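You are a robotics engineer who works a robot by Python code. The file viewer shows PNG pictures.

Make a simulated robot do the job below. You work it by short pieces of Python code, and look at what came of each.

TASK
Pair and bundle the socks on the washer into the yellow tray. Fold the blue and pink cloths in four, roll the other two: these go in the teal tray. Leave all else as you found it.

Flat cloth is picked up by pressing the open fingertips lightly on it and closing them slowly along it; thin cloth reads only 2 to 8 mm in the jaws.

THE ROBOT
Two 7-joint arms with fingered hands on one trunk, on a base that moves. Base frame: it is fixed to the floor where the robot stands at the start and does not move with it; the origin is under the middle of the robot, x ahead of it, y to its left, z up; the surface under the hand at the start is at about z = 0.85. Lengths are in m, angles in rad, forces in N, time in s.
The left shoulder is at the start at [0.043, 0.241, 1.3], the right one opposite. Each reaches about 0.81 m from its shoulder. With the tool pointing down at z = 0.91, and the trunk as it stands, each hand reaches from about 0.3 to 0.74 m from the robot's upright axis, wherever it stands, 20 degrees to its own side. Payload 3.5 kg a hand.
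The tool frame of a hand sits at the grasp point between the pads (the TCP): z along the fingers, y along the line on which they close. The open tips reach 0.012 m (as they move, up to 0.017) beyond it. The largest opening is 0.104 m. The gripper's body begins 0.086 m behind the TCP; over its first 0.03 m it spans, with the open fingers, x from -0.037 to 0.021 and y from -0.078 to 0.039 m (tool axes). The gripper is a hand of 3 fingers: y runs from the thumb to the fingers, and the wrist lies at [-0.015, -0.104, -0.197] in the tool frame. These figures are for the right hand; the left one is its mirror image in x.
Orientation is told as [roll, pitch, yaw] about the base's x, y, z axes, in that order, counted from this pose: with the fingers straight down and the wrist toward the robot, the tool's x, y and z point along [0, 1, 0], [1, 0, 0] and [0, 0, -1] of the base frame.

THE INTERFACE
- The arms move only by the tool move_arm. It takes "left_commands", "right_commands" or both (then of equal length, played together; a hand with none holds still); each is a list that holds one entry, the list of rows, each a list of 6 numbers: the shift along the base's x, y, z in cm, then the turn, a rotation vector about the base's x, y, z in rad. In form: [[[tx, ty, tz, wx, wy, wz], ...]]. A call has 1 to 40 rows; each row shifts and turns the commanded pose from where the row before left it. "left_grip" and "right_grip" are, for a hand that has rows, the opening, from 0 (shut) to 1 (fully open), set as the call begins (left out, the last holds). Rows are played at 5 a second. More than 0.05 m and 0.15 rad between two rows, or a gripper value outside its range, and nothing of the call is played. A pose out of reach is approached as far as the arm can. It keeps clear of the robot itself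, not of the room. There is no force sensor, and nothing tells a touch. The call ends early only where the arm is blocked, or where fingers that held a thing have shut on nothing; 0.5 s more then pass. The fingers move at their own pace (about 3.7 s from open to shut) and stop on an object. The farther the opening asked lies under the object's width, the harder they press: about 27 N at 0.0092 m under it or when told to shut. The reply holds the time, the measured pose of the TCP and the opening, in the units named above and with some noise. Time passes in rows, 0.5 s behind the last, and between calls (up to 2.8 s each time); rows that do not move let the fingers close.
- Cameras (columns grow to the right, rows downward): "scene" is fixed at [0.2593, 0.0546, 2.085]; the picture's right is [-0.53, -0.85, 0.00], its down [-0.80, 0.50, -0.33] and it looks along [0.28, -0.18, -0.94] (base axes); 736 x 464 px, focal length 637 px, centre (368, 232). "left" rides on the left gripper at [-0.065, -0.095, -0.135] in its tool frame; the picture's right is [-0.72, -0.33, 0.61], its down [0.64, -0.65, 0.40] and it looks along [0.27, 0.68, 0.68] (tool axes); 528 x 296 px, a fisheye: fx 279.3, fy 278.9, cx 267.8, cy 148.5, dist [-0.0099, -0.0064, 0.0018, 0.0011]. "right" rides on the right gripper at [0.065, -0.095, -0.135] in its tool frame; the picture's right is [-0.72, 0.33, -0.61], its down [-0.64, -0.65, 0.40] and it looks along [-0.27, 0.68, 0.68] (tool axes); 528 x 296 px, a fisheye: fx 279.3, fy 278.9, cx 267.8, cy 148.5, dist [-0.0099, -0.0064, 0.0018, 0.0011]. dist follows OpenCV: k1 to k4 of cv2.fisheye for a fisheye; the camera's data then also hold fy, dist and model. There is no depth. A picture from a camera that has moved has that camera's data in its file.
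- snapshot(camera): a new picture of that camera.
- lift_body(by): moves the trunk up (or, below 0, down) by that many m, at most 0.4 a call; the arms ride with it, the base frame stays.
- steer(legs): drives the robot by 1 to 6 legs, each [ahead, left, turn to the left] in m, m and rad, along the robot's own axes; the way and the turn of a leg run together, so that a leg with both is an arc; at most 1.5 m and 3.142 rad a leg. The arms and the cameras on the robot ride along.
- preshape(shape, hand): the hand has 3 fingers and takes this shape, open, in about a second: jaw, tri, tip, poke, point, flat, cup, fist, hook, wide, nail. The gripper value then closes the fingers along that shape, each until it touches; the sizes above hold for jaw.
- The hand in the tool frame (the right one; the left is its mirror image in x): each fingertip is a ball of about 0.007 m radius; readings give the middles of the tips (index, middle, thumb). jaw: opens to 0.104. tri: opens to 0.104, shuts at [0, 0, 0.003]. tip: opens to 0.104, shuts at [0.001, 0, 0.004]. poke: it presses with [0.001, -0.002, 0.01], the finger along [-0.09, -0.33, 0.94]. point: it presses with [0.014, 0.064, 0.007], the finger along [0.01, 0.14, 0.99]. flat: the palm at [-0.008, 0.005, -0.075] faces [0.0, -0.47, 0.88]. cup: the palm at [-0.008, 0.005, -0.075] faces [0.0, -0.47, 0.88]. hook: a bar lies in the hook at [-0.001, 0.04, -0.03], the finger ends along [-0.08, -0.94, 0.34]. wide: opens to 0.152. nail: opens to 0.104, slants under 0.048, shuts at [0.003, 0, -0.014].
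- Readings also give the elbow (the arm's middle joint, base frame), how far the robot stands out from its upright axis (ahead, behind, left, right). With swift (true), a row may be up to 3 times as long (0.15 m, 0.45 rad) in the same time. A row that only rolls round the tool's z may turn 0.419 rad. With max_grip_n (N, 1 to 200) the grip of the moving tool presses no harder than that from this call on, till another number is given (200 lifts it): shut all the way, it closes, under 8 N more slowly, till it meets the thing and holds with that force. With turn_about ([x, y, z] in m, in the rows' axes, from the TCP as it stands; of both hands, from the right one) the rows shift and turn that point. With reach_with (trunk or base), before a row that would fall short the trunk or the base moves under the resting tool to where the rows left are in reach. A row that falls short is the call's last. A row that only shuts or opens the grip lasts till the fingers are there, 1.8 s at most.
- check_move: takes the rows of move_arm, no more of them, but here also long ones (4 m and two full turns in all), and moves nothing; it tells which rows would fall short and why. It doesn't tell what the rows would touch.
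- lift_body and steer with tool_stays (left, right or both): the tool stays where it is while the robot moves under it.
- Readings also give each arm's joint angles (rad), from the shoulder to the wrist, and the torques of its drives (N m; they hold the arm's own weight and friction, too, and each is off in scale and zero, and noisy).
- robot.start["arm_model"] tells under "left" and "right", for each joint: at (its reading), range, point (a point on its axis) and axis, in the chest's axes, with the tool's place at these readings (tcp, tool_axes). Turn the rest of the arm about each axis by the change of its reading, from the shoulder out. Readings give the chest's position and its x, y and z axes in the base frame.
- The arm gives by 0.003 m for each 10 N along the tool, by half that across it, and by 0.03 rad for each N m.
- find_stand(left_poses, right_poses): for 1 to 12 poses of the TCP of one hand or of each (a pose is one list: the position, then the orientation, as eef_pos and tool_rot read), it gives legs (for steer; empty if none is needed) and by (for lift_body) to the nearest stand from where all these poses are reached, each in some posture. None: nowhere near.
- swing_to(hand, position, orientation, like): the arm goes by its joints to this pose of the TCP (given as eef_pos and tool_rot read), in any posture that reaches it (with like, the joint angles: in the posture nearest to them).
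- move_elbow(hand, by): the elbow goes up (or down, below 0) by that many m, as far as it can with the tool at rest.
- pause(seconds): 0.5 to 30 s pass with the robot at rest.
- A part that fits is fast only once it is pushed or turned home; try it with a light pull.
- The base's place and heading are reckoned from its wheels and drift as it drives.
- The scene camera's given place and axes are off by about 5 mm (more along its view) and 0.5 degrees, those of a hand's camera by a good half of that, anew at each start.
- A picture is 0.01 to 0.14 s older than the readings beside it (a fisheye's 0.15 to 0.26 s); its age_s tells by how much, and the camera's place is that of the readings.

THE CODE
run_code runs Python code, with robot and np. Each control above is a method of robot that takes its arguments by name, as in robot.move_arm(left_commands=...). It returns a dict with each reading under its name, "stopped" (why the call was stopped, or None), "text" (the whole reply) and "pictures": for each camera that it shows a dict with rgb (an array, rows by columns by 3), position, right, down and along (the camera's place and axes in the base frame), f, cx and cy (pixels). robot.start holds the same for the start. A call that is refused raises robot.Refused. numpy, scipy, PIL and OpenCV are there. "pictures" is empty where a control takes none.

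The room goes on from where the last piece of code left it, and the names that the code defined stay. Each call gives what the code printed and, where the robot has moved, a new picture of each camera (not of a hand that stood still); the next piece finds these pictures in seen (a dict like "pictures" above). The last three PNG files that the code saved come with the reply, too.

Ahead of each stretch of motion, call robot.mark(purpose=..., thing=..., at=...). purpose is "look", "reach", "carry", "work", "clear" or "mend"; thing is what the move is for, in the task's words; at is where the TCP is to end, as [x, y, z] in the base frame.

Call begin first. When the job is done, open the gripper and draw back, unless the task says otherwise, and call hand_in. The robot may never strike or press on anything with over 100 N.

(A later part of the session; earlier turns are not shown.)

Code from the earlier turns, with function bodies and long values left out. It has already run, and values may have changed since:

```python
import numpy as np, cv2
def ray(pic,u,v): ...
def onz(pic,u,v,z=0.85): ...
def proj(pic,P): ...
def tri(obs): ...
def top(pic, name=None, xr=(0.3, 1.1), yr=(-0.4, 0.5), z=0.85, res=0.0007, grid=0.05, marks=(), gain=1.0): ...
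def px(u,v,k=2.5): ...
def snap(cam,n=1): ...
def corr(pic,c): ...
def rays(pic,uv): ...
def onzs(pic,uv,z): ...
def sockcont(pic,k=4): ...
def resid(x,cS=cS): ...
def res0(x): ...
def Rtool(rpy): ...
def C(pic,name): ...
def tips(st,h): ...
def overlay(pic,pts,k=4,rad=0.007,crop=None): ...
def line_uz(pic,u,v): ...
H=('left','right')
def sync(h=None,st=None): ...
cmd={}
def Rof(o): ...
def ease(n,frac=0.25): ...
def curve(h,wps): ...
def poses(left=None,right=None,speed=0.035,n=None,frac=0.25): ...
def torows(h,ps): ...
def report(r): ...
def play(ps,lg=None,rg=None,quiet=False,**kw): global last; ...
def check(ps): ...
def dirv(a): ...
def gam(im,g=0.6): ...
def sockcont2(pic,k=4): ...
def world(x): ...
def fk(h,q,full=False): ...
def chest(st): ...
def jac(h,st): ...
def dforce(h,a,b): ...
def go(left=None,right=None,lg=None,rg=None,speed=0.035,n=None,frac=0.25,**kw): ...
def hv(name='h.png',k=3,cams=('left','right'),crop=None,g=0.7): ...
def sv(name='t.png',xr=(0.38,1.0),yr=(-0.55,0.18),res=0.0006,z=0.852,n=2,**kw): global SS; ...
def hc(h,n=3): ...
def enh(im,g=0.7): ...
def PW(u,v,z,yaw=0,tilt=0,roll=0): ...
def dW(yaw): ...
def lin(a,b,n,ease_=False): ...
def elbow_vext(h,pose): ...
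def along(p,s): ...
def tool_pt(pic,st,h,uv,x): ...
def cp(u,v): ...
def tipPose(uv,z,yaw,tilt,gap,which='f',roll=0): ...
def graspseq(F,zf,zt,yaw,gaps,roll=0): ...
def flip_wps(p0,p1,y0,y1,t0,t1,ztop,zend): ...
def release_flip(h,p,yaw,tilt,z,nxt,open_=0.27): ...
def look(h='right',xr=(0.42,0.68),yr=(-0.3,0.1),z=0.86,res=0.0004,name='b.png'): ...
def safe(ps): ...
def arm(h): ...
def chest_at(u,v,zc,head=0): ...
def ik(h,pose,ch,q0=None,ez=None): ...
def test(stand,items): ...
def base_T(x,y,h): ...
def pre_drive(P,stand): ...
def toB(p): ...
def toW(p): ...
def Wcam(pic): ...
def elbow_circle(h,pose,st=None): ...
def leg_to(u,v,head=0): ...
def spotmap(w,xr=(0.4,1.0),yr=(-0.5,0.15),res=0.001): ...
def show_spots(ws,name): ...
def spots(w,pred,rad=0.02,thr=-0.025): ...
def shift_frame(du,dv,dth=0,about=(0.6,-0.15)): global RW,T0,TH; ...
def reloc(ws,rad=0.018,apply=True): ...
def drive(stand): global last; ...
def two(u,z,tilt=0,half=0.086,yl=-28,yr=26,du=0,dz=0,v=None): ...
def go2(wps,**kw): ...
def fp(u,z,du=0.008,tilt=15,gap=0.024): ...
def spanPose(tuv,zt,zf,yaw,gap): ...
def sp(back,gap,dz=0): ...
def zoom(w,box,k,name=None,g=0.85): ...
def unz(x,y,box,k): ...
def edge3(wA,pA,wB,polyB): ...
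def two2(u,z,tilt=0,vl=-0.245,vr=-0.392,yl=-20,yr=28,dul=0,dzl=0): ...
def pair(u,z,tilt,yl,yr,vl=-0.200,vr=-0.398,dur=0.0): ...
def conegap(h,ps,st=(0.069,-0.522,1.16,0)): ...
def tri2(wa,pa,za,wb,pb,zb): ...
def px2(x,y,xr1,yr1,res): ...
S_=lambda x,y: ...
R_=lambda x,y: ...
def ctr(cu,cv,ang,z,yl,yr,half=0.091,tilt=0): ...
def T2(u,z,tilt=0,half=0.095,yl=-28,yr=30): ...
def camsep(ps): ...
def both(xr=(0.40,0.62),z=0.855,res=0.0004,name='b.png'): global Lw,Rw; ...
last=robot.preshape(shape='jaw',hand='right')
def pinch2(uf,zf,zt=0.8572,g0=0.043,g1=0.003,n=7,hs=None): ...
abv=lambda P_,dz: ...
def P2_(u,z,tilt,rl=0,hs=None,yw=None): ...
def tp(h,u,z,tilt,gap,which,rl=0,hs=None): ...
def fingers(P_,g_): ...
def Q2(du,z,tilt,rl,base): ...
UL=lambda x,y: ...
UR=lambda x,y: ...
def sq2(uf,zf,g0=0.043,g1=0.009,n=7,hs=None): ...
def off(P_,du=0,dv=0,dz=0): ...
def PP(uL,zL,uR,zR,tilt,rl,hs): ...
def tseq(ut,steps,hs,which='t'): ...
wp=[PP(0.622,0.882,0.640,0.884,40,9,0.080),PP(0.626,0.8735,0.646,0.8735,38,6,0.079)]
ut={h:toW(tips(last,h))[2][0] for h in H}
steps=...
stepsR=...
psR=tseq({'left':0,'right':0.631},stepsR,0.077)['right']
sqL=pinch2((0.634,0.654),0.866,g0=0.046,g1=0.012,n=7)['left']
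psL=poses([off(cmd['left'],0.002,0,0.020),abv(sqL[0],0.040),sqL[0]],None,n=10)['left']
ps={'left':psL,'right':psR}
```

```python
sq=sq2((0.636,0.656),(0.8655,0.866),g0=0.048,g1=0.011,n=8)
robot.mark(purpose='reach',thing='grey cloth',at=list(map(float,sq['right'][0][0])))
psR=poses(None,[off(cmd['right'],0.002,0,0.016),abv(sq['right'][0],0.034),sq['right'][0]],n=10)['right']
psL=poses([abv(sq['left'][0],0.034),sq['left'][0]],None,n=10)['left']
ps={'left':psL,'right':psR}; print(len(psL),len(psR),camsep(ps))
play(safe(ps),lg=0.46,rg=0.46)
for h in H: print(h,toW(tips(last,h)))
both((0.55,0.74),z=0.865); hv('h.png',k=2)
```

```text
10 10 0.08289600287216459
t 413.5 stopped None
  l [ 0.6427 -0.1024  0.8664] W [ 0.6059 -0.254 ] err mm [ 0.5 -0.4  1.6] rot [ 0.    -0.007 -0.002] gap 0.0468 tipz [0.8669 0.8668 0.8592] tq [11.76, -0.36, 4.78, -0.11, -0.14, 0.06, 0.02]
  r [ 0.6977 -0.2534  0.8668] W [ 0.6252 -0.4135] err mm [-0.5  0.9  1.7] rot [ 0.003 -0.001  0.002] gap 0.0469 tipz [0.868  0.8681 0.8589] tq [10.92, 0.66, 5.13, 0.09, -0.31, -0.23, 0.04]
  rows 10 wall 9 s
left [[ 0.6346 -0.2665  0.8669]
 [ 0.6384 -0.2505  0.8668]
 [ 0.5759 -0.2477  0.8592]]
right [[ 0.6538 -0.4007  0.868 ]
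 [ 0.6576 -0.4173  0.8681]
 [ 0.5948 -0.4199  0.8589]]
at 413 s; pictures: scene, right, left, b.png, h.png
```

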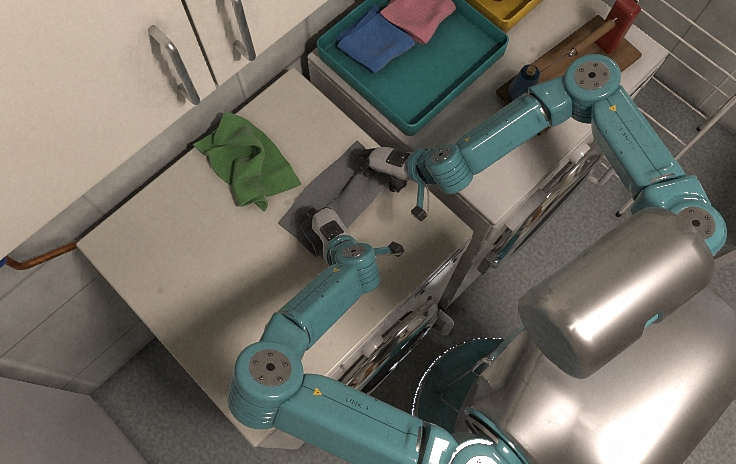

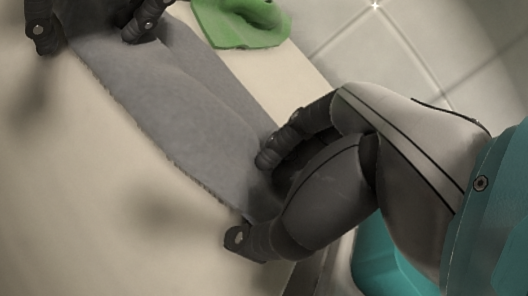

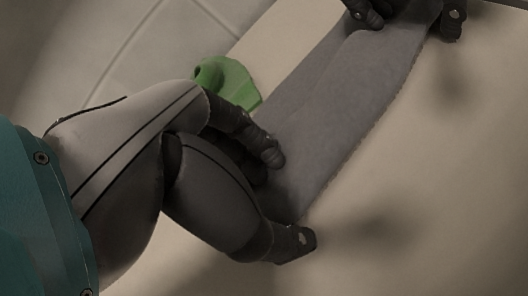

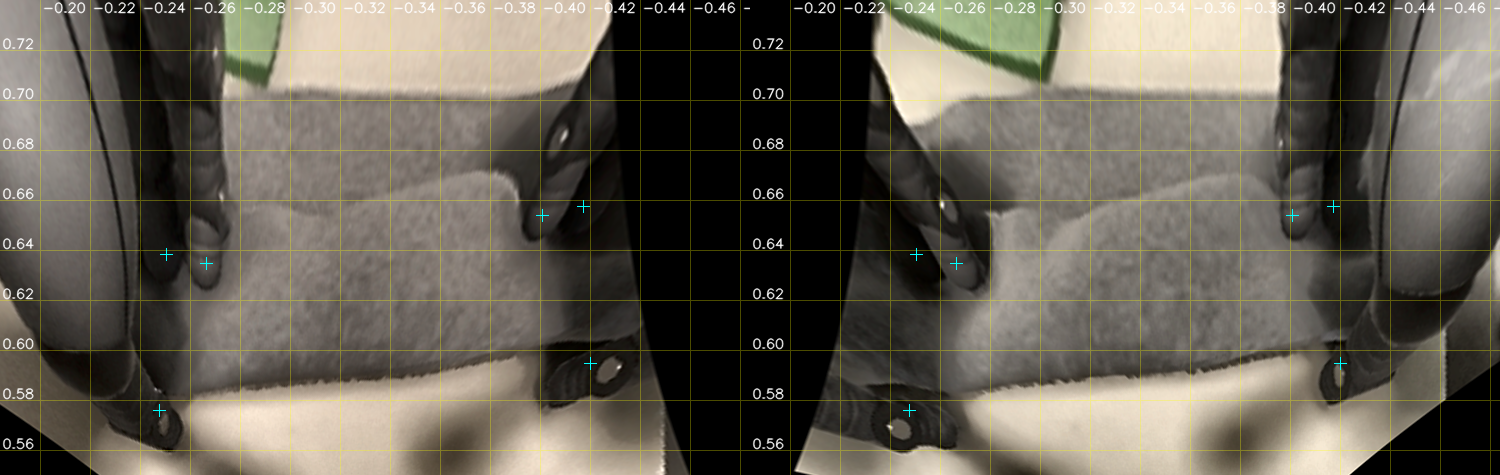

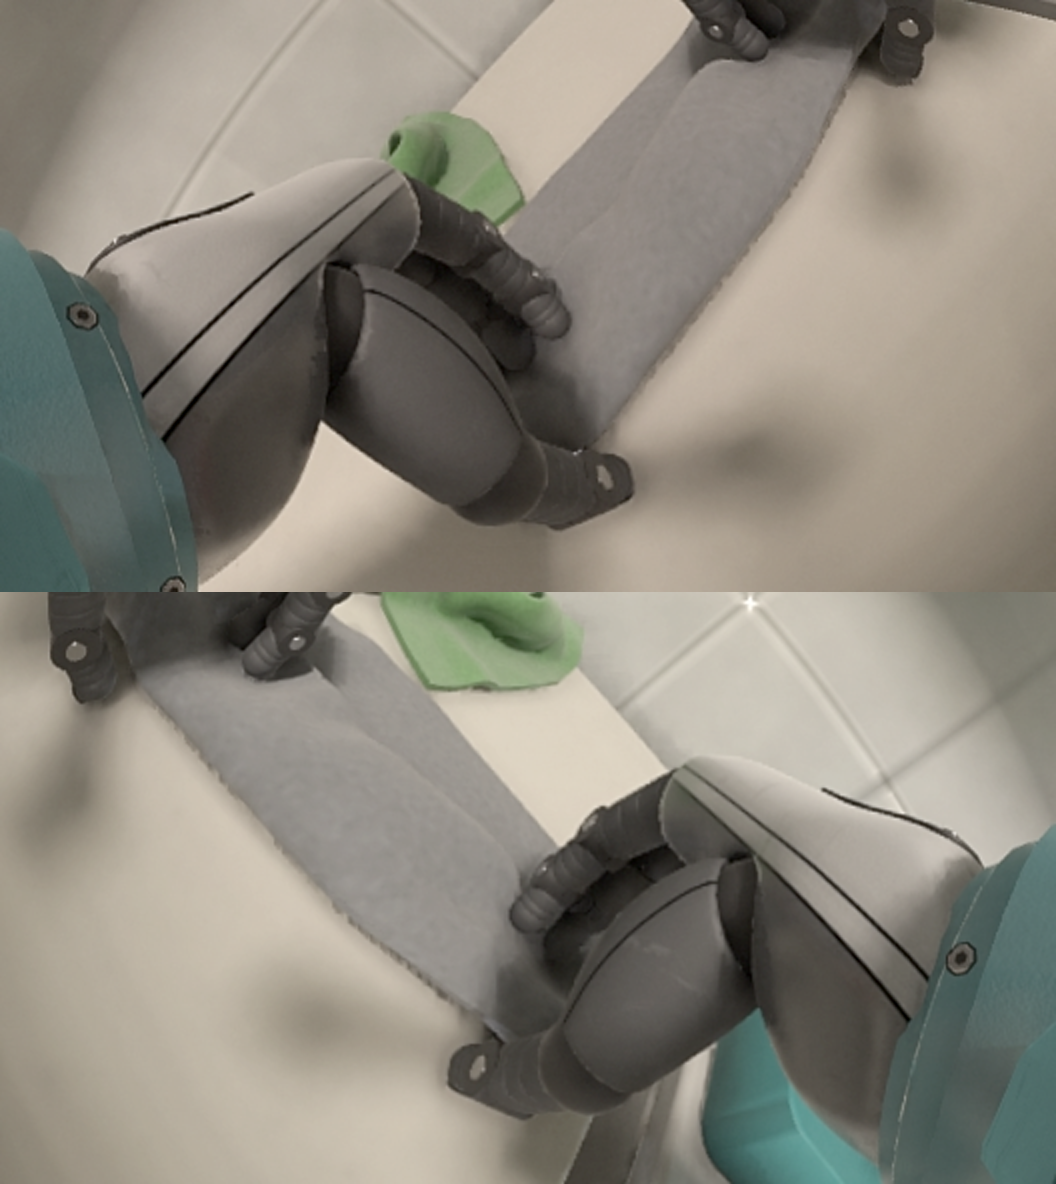

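```python
robot.mark(purpose='work',thing='grey cloth',at=list(map(float,sq['right'][-1][0])))
ps={h:sq[h]+[sq[h][-1]] for h in H}; print(camsep(ps))
play(safe(ps),lg=0,rg=0,max_grip_n=10)
for h in H: print(h,toW(tips(last,h)),last[h+'_fingertips'])
both((0.55,0.74),z=0.87); hv('h.png',k=2)
```

```text
0.08194338303707134
t 417.5 stopped None
  l [ 0.6599 -0.1025  0.8682] W [ 0.6226 -0.258 ] err mm [-0.6 -0.8  3.5] rot [-0.     0.001 -0.003] gap 0.0 tipz [0.8657 0.8664 0.8622] tq [9.85, 0.32, 3.9, -0.72, -0.17, -0.13, 0.04]
  r [ 0.7138 -0.2464  0.8677] W [ 0.6425 -0.4103] err mm [-0.9  0.1  2.8] rot [-0.001 -0.003  0.003] gap 0.005 tipz [0.8662 0.8694 0.8619] tq [10.2, 1.32, 4.39, 0.13, -0.28, -0.29, 0.01]
  rows 9 wall 31 s
left [[ 0.6297 -0.268   0.8657]
 [ 0.6338 -0.2482  0.8664]
 [ 0.6141 -0.2567  0.8622]] [[-0.0083, 0.0077, 0.0053], [0.0119, 0.0078, 0.0046], [-0.0006, -0.0101, 0.0028]]
right [[ 0.6524 -0.4006  0.8662]
 [ 0.6566 -0.4188  0.8694]
 [ 0.6356 -0.41    0.8619]] [[0.0074, 0.0105, 0.0055], [-0.0112, 0.0118, 0.0027], [0.0018, -0.0083, 0.0031]]
at 417 s; pictures: scene, right, left, b.png, h.png
```

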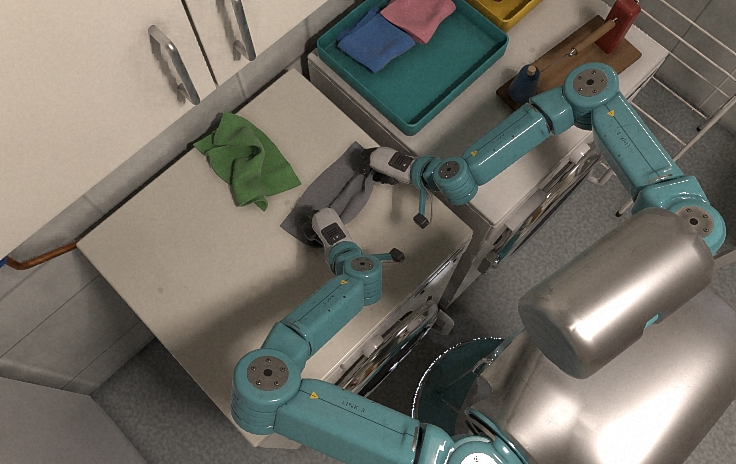

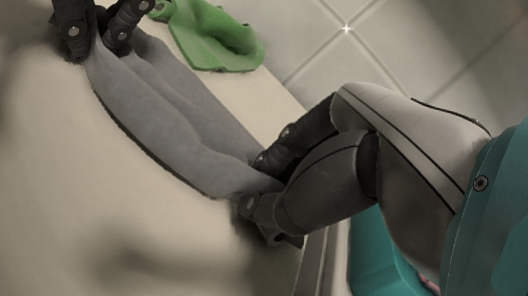

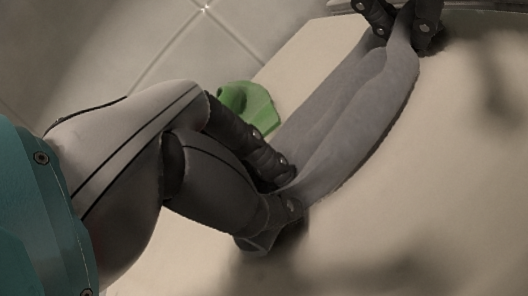

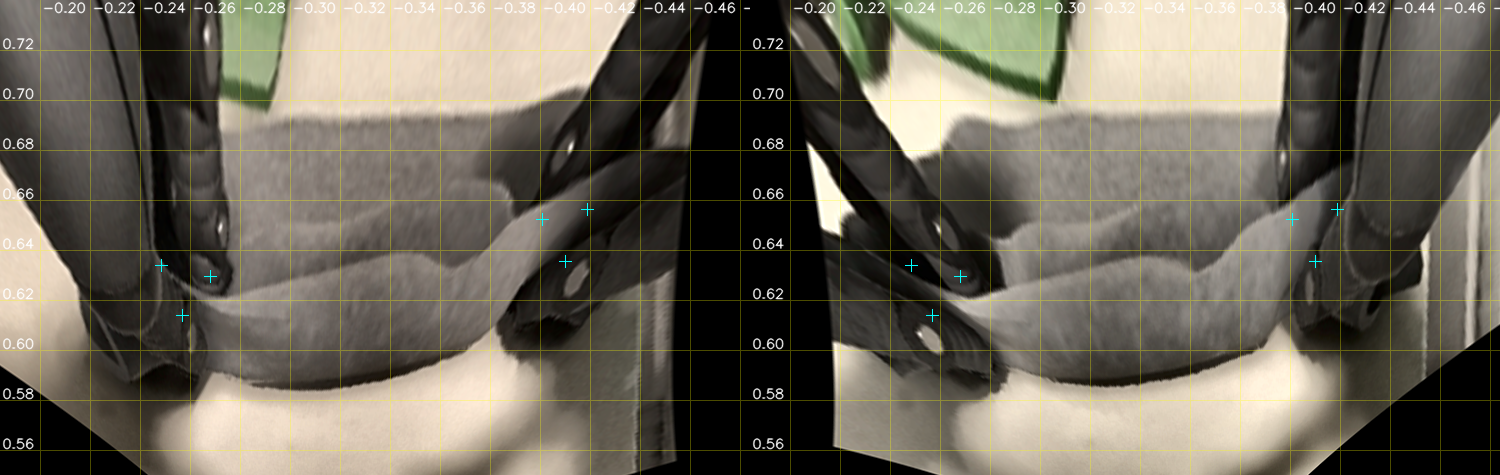

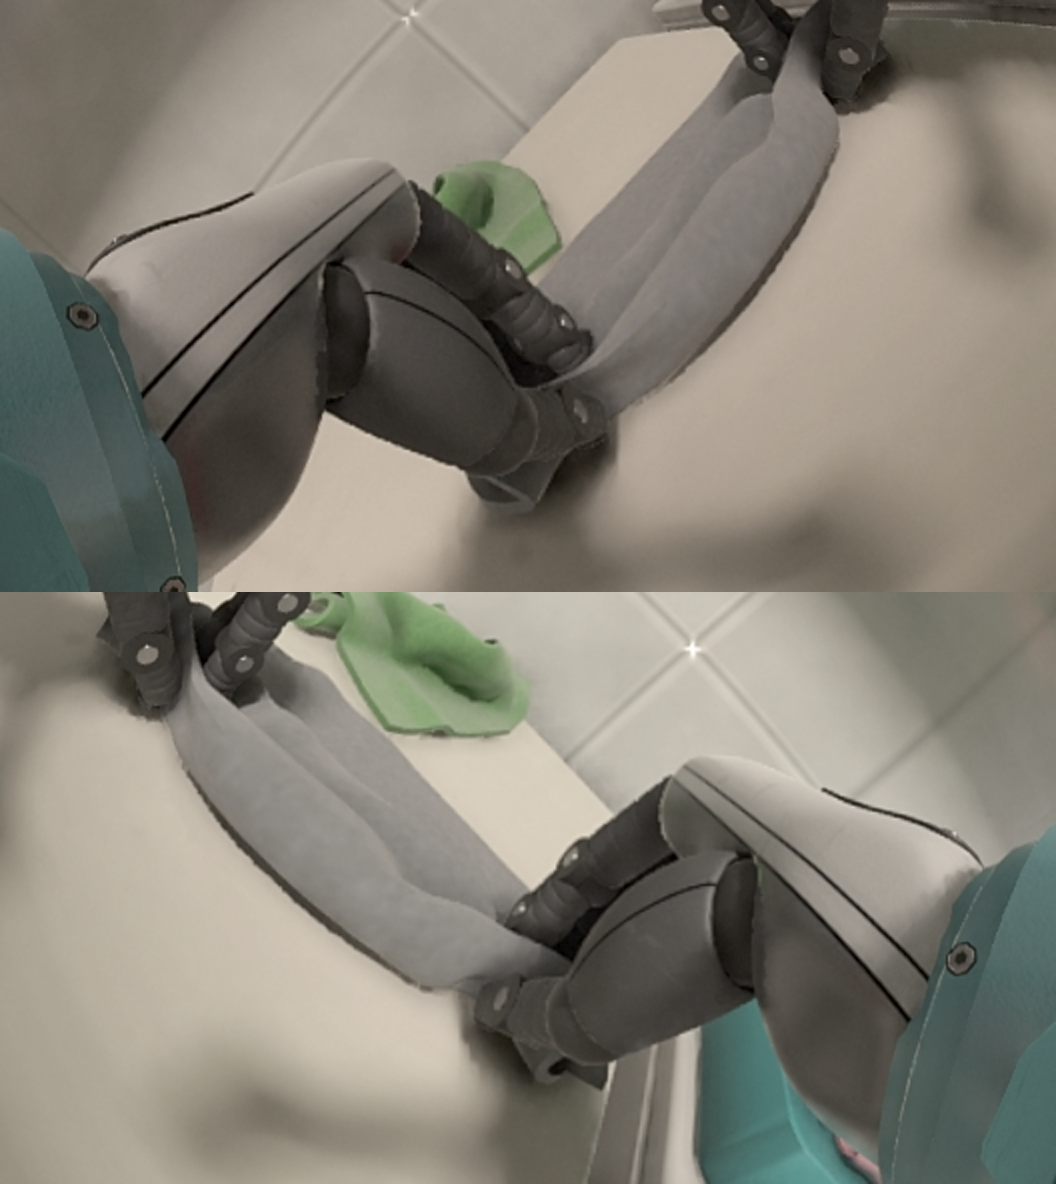

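```python
wp=[PP(0.600,0.873,0.617,0.873,-5,1,0.077),PP(0.566,0.880,0.580,0.880,8,4,0.078),PP(0.574,0.893,0.586,0.892,24,8,0.080),PP(0.592,0.893,0.602,0.892,38,10,0.081)]
ps=poses([w[0] for w in wp],[w[1] for w in wp],n=12); print(camsep(ps),len(ps['left']))
robot.mark(purpose='work',thing='grey cloth',at=list(map(float,wp[-1][1][0])))
play(safe(ps))
for h in H: print(h,toW(tips(last,h)),last[h+'_fingertips'])
both((0.50,0.70),z=0.875); hv('h.png',k=2)
```

```text
0.07749112798093014 12
t 420.3 stopped None
  l [ 0.6291 -0.1051  0.8928] W [ 0.592  -0.2535] err mm [ 0.1 -0.5 -0.2] rot [-0.003  0.002 -0.003] gap 0.0 tipz [0.8864 0.8859 0.8961] tq [16.39, 0.27, 5.62, -1.58, 0.04, 0.15, 0.04]
  r [ 0.675  -0.2601  0.8927] W [ 0.6016 -0.4149] err mm [-0.4  0.   0.7] rot [ 0.006 -0.003  0.003] gap 0.0029 tipz [0.8851 0.8827 0.8973] tq [15.31, 0.76, 5.12, -0.28, 0.07, 0.09, 0.0]
  rows 12 wall 18 s
left [[ 0.5936 -0.2622  0.8864]
 [ 0.5968 -0.2443  0.8859]
 [ 0.5808 -0.2521  0.8961]] [[-0.0075, 0.0066, 0.0043], [0.0105, 0.0064, 0.0019], [-0.0002, -0.0109, 0.0044]]
right [[ 0.6038 -0.407   0.8851]
 [ 0.6085 -0.4245  0.8827]
 [ 0.5924 -0.4156  0.8973]] [[0.0065, 0.0077, 0.0049], [-0.0116, 0.0098, 0.003], [0.0009, -0.01, 0.0021]]
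at 420 s; pictures: scene, right, left, b.png, h.png
```

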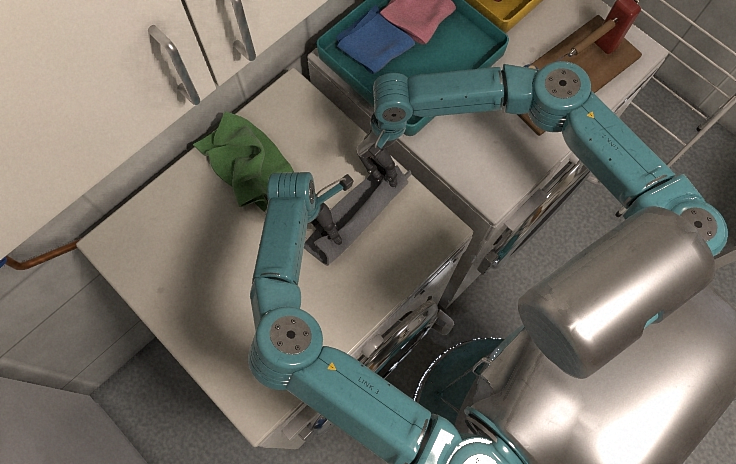

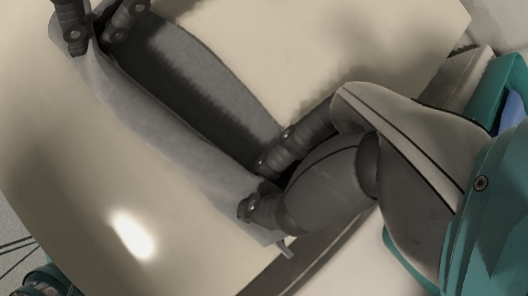

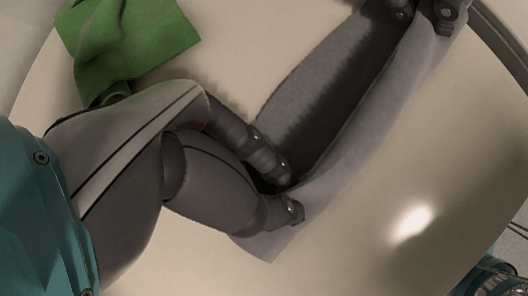

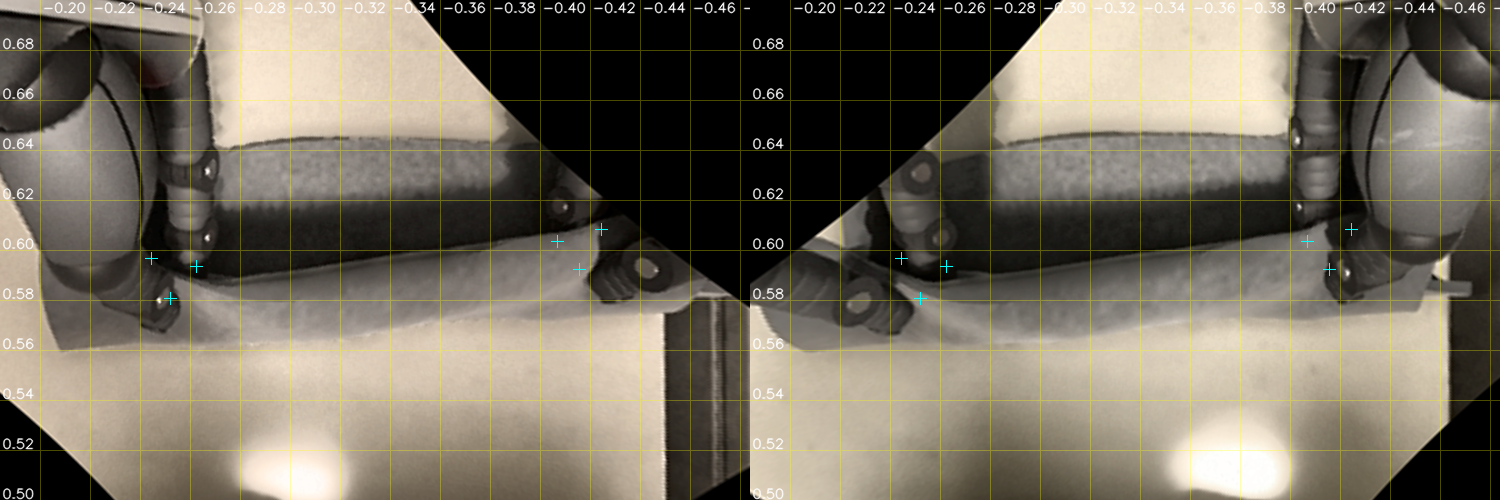

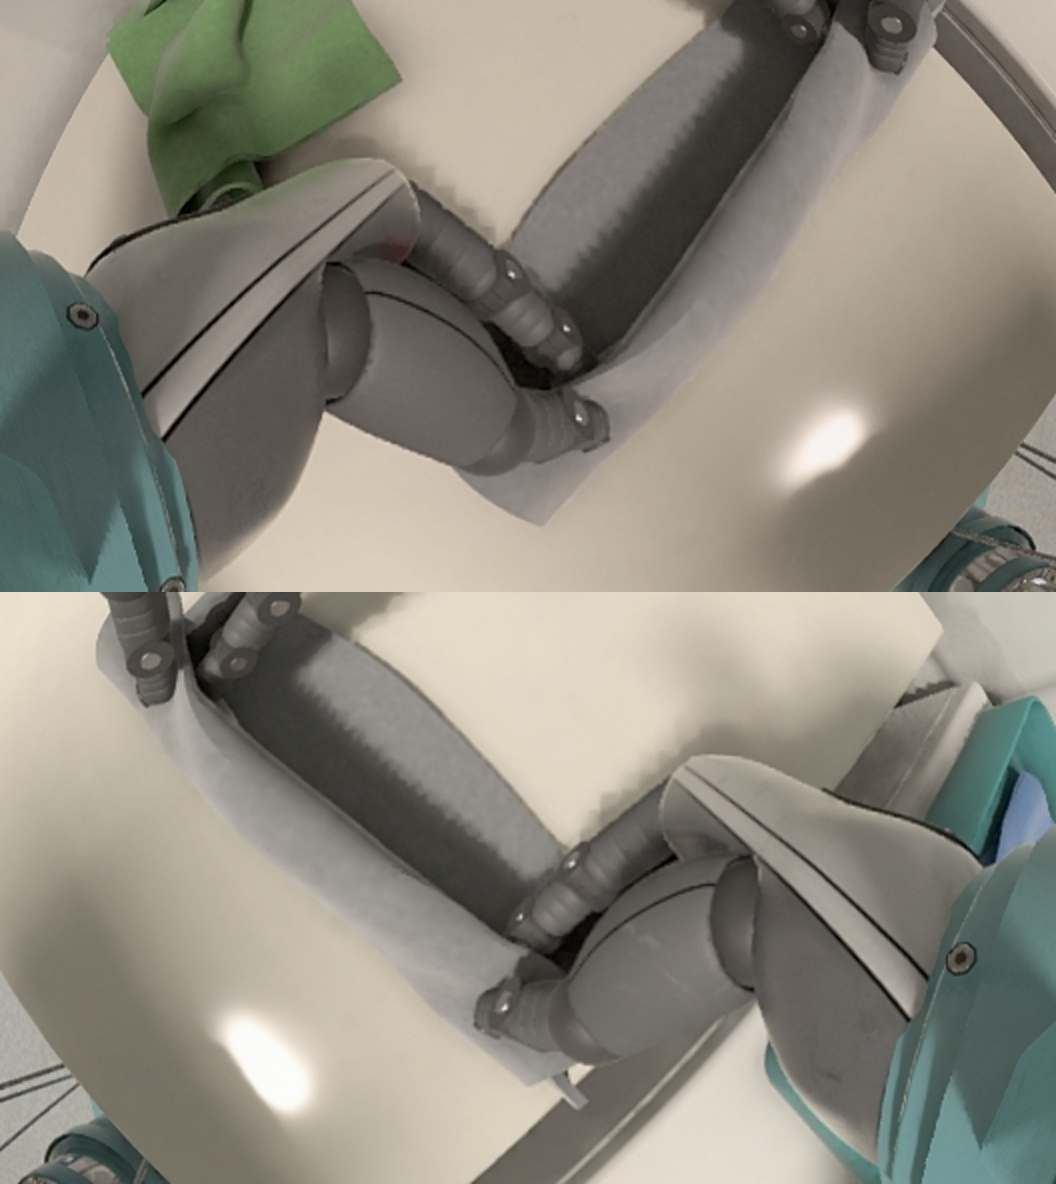

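```python
wp=[PP(0.600,0.887,0.607,0.886,41,9,0.080),PP(0.603,0.880,0.609,0.879,40,6,0.079)]
ps=poses([w[0] for w in wp],[w[1] for w in wp],n=4); print(camsep(ps),len(ps['left']))
play(safe(ps))
ut={h:toW(tips(last,h))[2][0] for h in H}; print(ut,{h:toW(tips(last,h)) for h in H})
both((0.50,0.70),z=0.875); hv('h.png',k=2)
```

```text
0.05205917270716287 4
t 421.7 stopped None
  l [ 0.6407 -0.1042  0.8805] W [ 0.6035 -0.2553] err mm [ 0.6 -0.1  0.5] rot [-0.001 -0.003  0.001] gap 0.0 tipz [0.8736 0.8741 0.8841] tq [15.7, 0.15, 5.11, -1.7, 0.12, 0.04, -0.01]
  r [ 0.6822 -0.2569  0.8796] W [ 0.6093 -0.4134] err mm [ 0.4 -0.3  0.6] rot [ 0.002 -0.005 -0.002] gap 0.0029 tipz [0.8715 0.8701 0.8845] tq [15.28, 0.6, 4.84, -0.41, 0.14, -0.05, -0.02]
  rows 4 wall 7 s
{'left': np.float64(0.5924703151560323), 'right': np.float64(0.6003137960917279)} {'left': array([[ 0.6047, -0.2636,  0.8736],
       [ 0.6086, -0.2459,  0.8741],
       [ 0.5925, -0.2536,  0.8841]]), 'right': array([[ 0.6111, -0.4059,  0.8715],
       [ 0.6164, -0.4234,  0.8701],
       [ 0.6003, -0.4142,  0.8845]])}
at 422 s; pictures: scene, right, left, b.png, h.png
```

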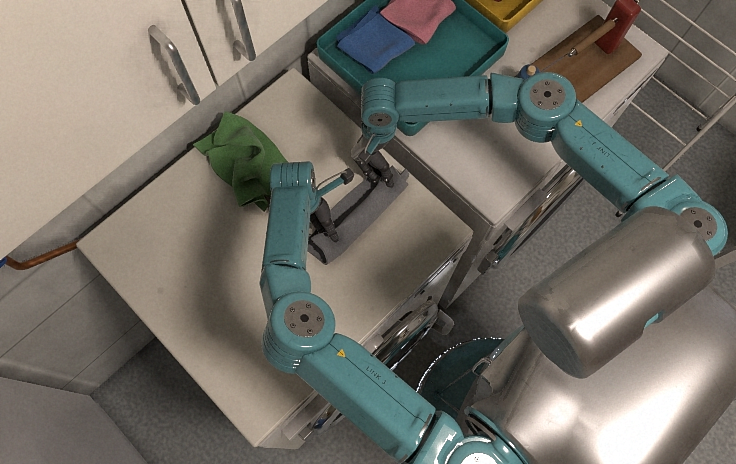

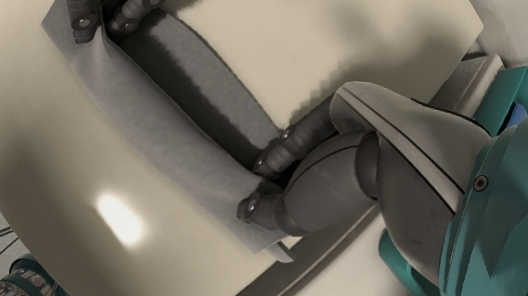

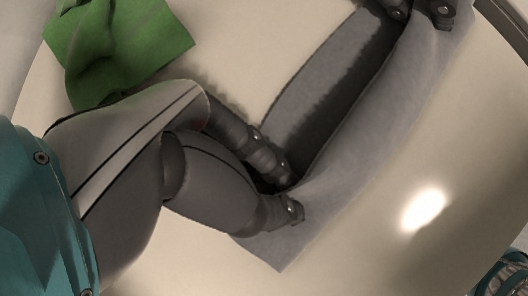

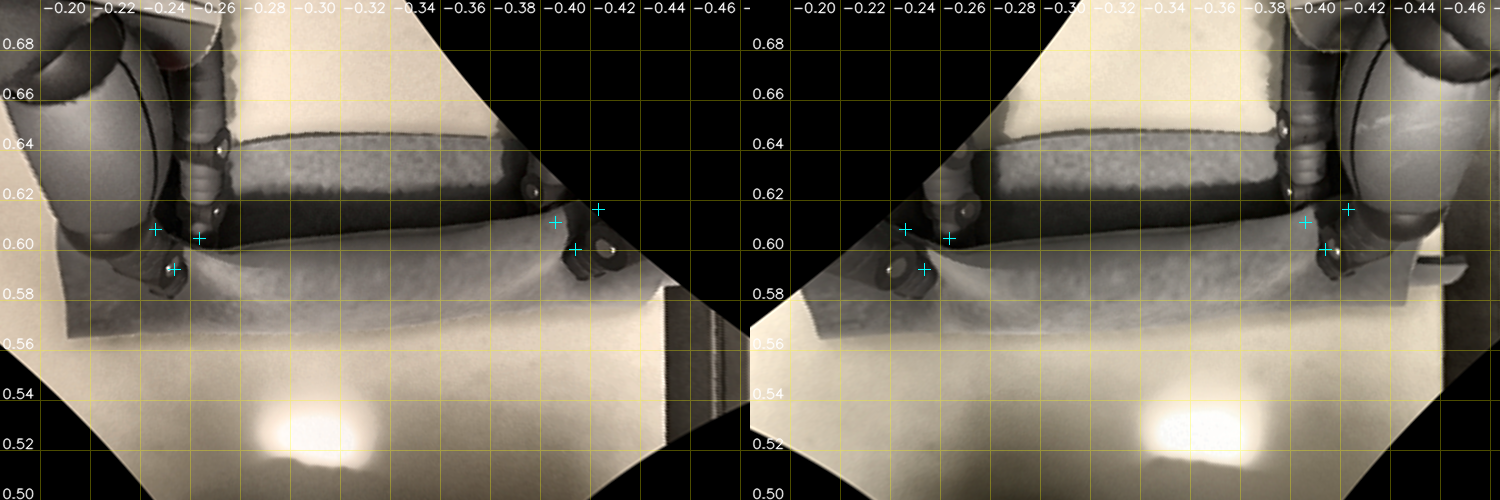

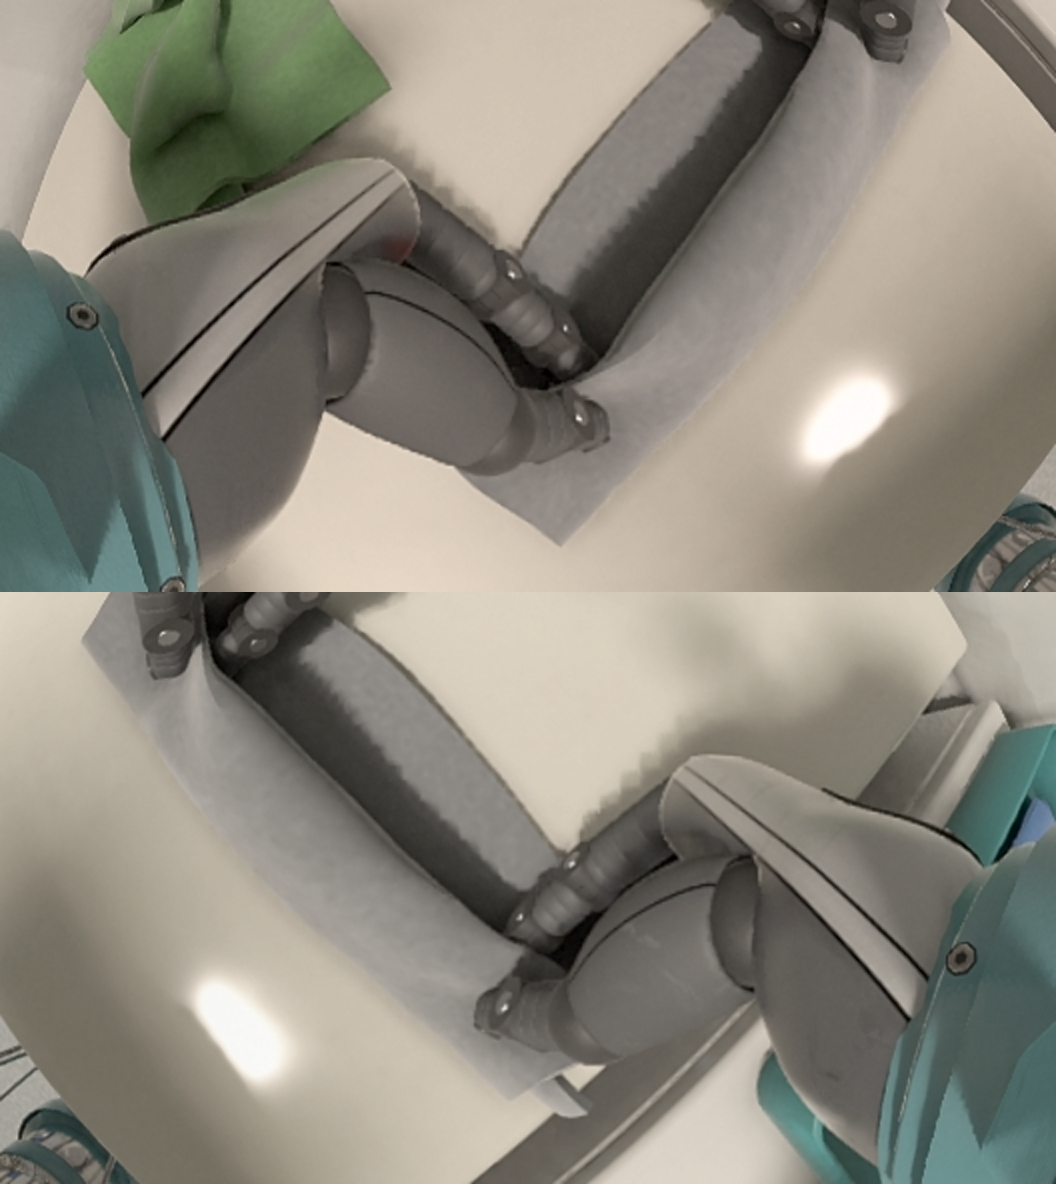

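```python
steps=[(0.0,0.883,33,0.006,5),(0.0,0.882,25,0.011,4),(0.0,0.881,17,0.016,3),(0.0,0.880,10,0.021,2),(0.0,0.8795,5,0.027,1),(0.0,0.879,0,0.032,0),(0.0,0.879,-3,0.038,0),(0.0,0.879,-6,0.043,0)]
ps=tseq(ut,steps,0.078)
for h in H: print([fingers(p,s[3]).round(3).tolist() for p,s in zip(ps[h],steps)])
print(camsep(ps))
play(safe(ps),lg=0.415,rg=0.415)
for h in H: print(h,toW(tips(last,h)))
both((0.53,0.70),z=0.875); hv('h.png',k=2)
sv('t.png',xr=(0.50,0.76),yr=(-0.52,-0.15),res=0.0004,z=0.872,n=4,grid=0.02,marks=np.vstack([toW(tips(last,k)) for k in H]))
```

```text
[[0.609, -0.259, 0.872], [0.615, -0.261, 0.871], [0.621, -0.262, 0.872], [0.626, -0.263, 0.874], [0.632, -0.264, 0.876], [0.637, -0.266, 0.879], [0.643, -0.267, 0.882], [0.648, -0.268, 0.885]]
[[0.617, -0.409, 0.872], [0.622, -0.407, 0.871], [0.628, -0.406, 0.872], [0.634, -0.405, 0.874], [0.64, -0.404, 0.876], [0.645, -0.402, 0.879], [0.651, -0.401, 0.882], [0.656, -0.4, 0.885]]
0.05066266467222323
t 423.6 stopped None
  l [ 0.6582 -0.1065  0.8856] W [ 0.62   -0.2615] err mm [0.1 0.4 0.1] rot [-0.002  0.002 -0.003] gap 0.0434 tipz [0.8844 0.8838 0.8794] tq [13.29, 0.22, 6.35, -1.32, -0.63, 0.04, 0.09]
  r [ 0.6991 -0.246   0.886 ] W [ 0.6282 -0.4066] err mm [ 0.7 -0.3  0.5] rot [-0.001 -0.002 -0.   ] gap 0.0426 tipz [0.8855 0.885  0.8802] tq [12.45, 0.2, 6.15, -0.7, -0.43, 0.05, -0.02]
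  rows 8 wall 9 s
left [[ 0.6469 -0.2733  0.8844]
 [ 0.6493 -0.2559  0.8838]
 [ 0.591  -0.2548  0.8794]]
right [[ 0.6543 -0.3951  0.8855]
 [ 0.6595 -0.4108  0.885 ]
 [ 0.6002 -0.4123  0.8802]]
at 424 s; pictures: scene, right, left, b.png, h.png, t.png
```

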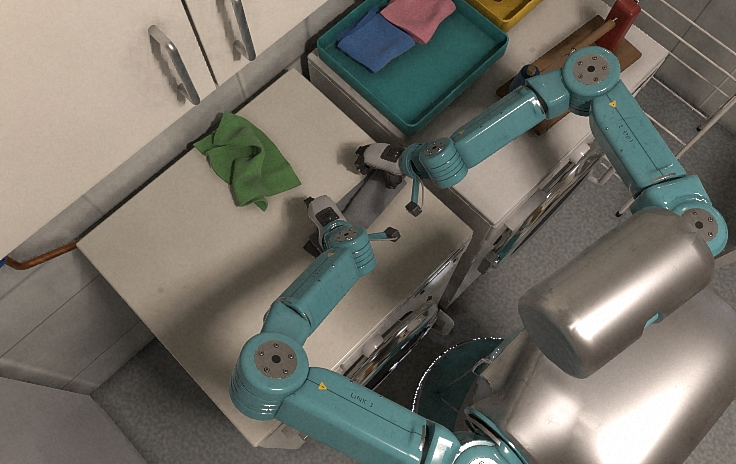

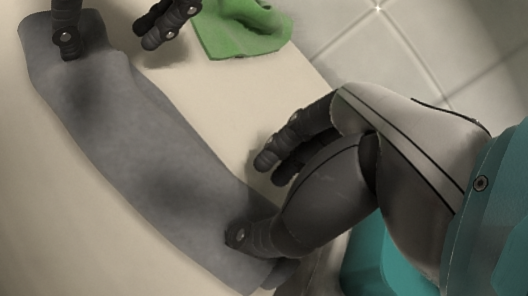

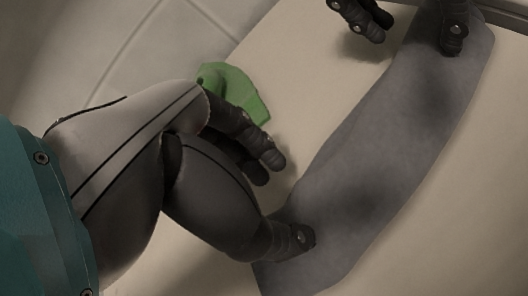

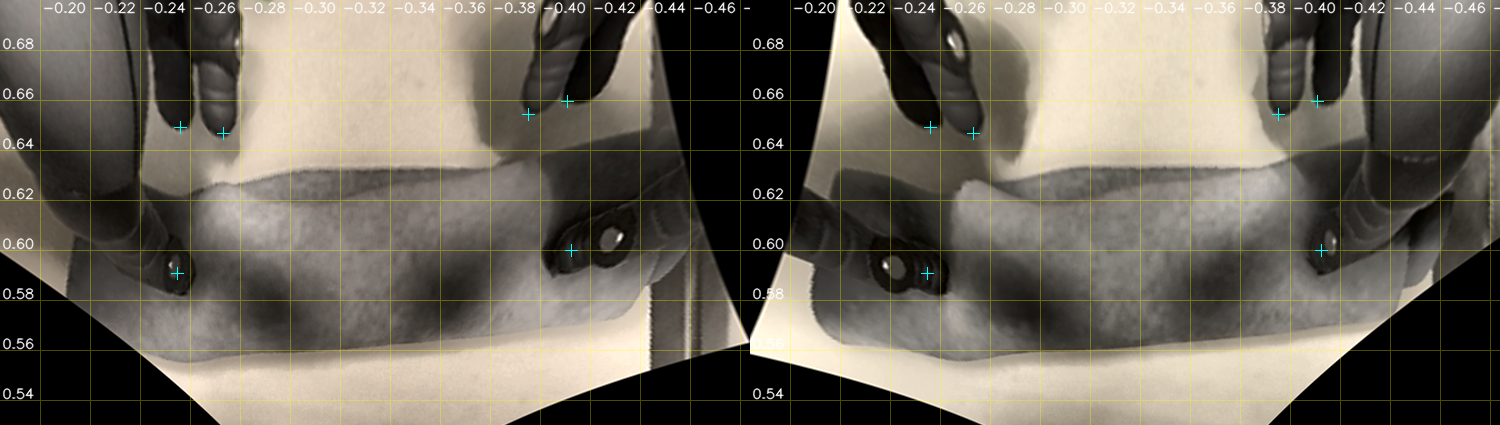

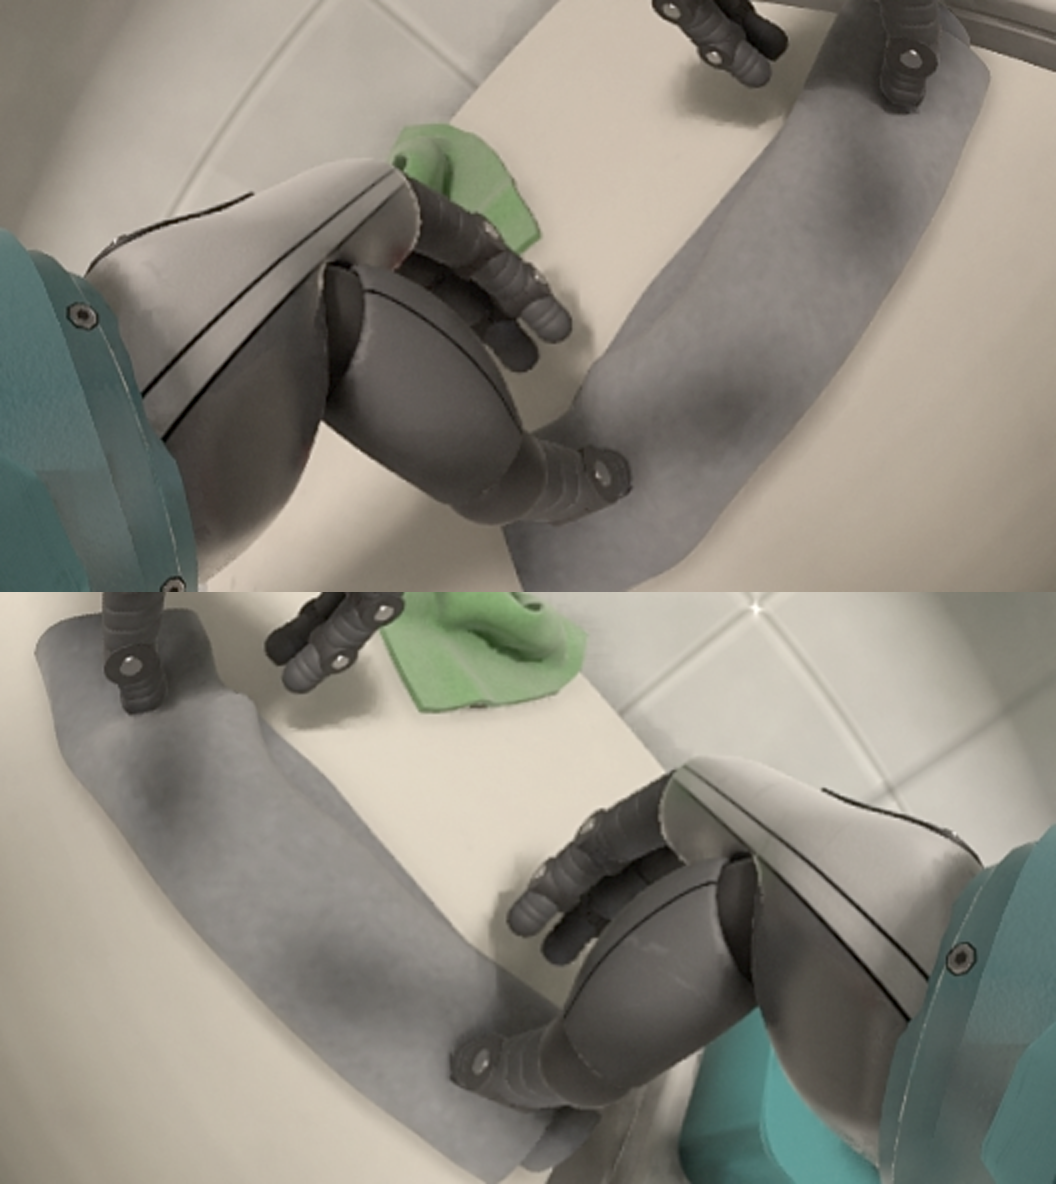

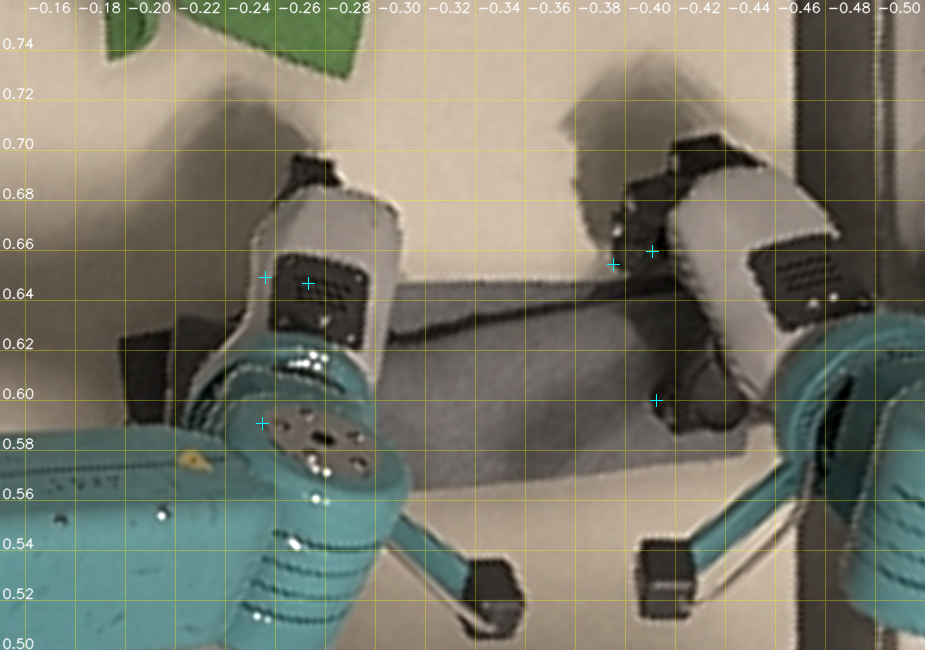

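```python
def SP(u,z,tilt=0,hs=None,rl=0,yw=None): return P2_(u,z,tilt,rl,hs,yw)
robot.mark(purpose='mend',thing='grey cloth',at=list(map(float,SP((0.53,0.535),0.878)[1][0])))
wp=[SP((0.617,0.625),0.8785,0,hs=0.0725),SP((0.58,0.587),0.878,0,hs=0.0725),SP((0.54,0.546),0.877,0,hs=0.0725)]
ps=poses([w[0] for w in wp],[w[1] for w in wp],n=9); print(camsep(ps))
play(safe(ps))
for h in H: print(h,toW(tips(last,h)))
both((0.48,0.70),z=0.865); hv('h.png',k=2)
sv('t.png',xr=(0.42,0.76),yr=(-0.52,-0.15),res=0.0004,z=0.858,n=4,grid=0.02,marks=np.vstack([toW(tips(last,k)) for k in H]))
```

```text
0.05765707362546974
t 425.9 stopped None
  l [ 0.5803 -0.1245  0.8777] W [ 0.5401 -0.2613] err mm [0.1 0.2 0.7] rot [ 0.002  0.    -0.002] gap 0.0433 tipz [0.8735 0.8731 0.8746] tq [11.96, -0.37, 5.43, -0.78, -0.34, 0.02, 0.02]
  r [ 0.6193 -0.2647  0.8774] W [ 0.5463 -0.4067] err mm [ 0.3 -0.2  0.4] rot [-0.    -0.004 -0.002] gap 0.0426 tipz [0.8741 0.8733 0.8746] tq [11.57, 0.6, 5.88, 0.34, -0.45, -0.07, 0.03]
  rows 9 wall 11 s
left [[ 0.5667 -0.2731  0.8735]
 [ 0.569  -0.2557  0.8731]
 [ 0.5106 -0.2546  0.8746]]
right [[ 0.5722 -0.3953  0.8741]
 [ 0.5773 -0.4111  0.8733]
 [ 0.5178 -0.4124  0.8746]]
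at 426 s; pictures: scene, right, left, b.png, h.png, t.png
```

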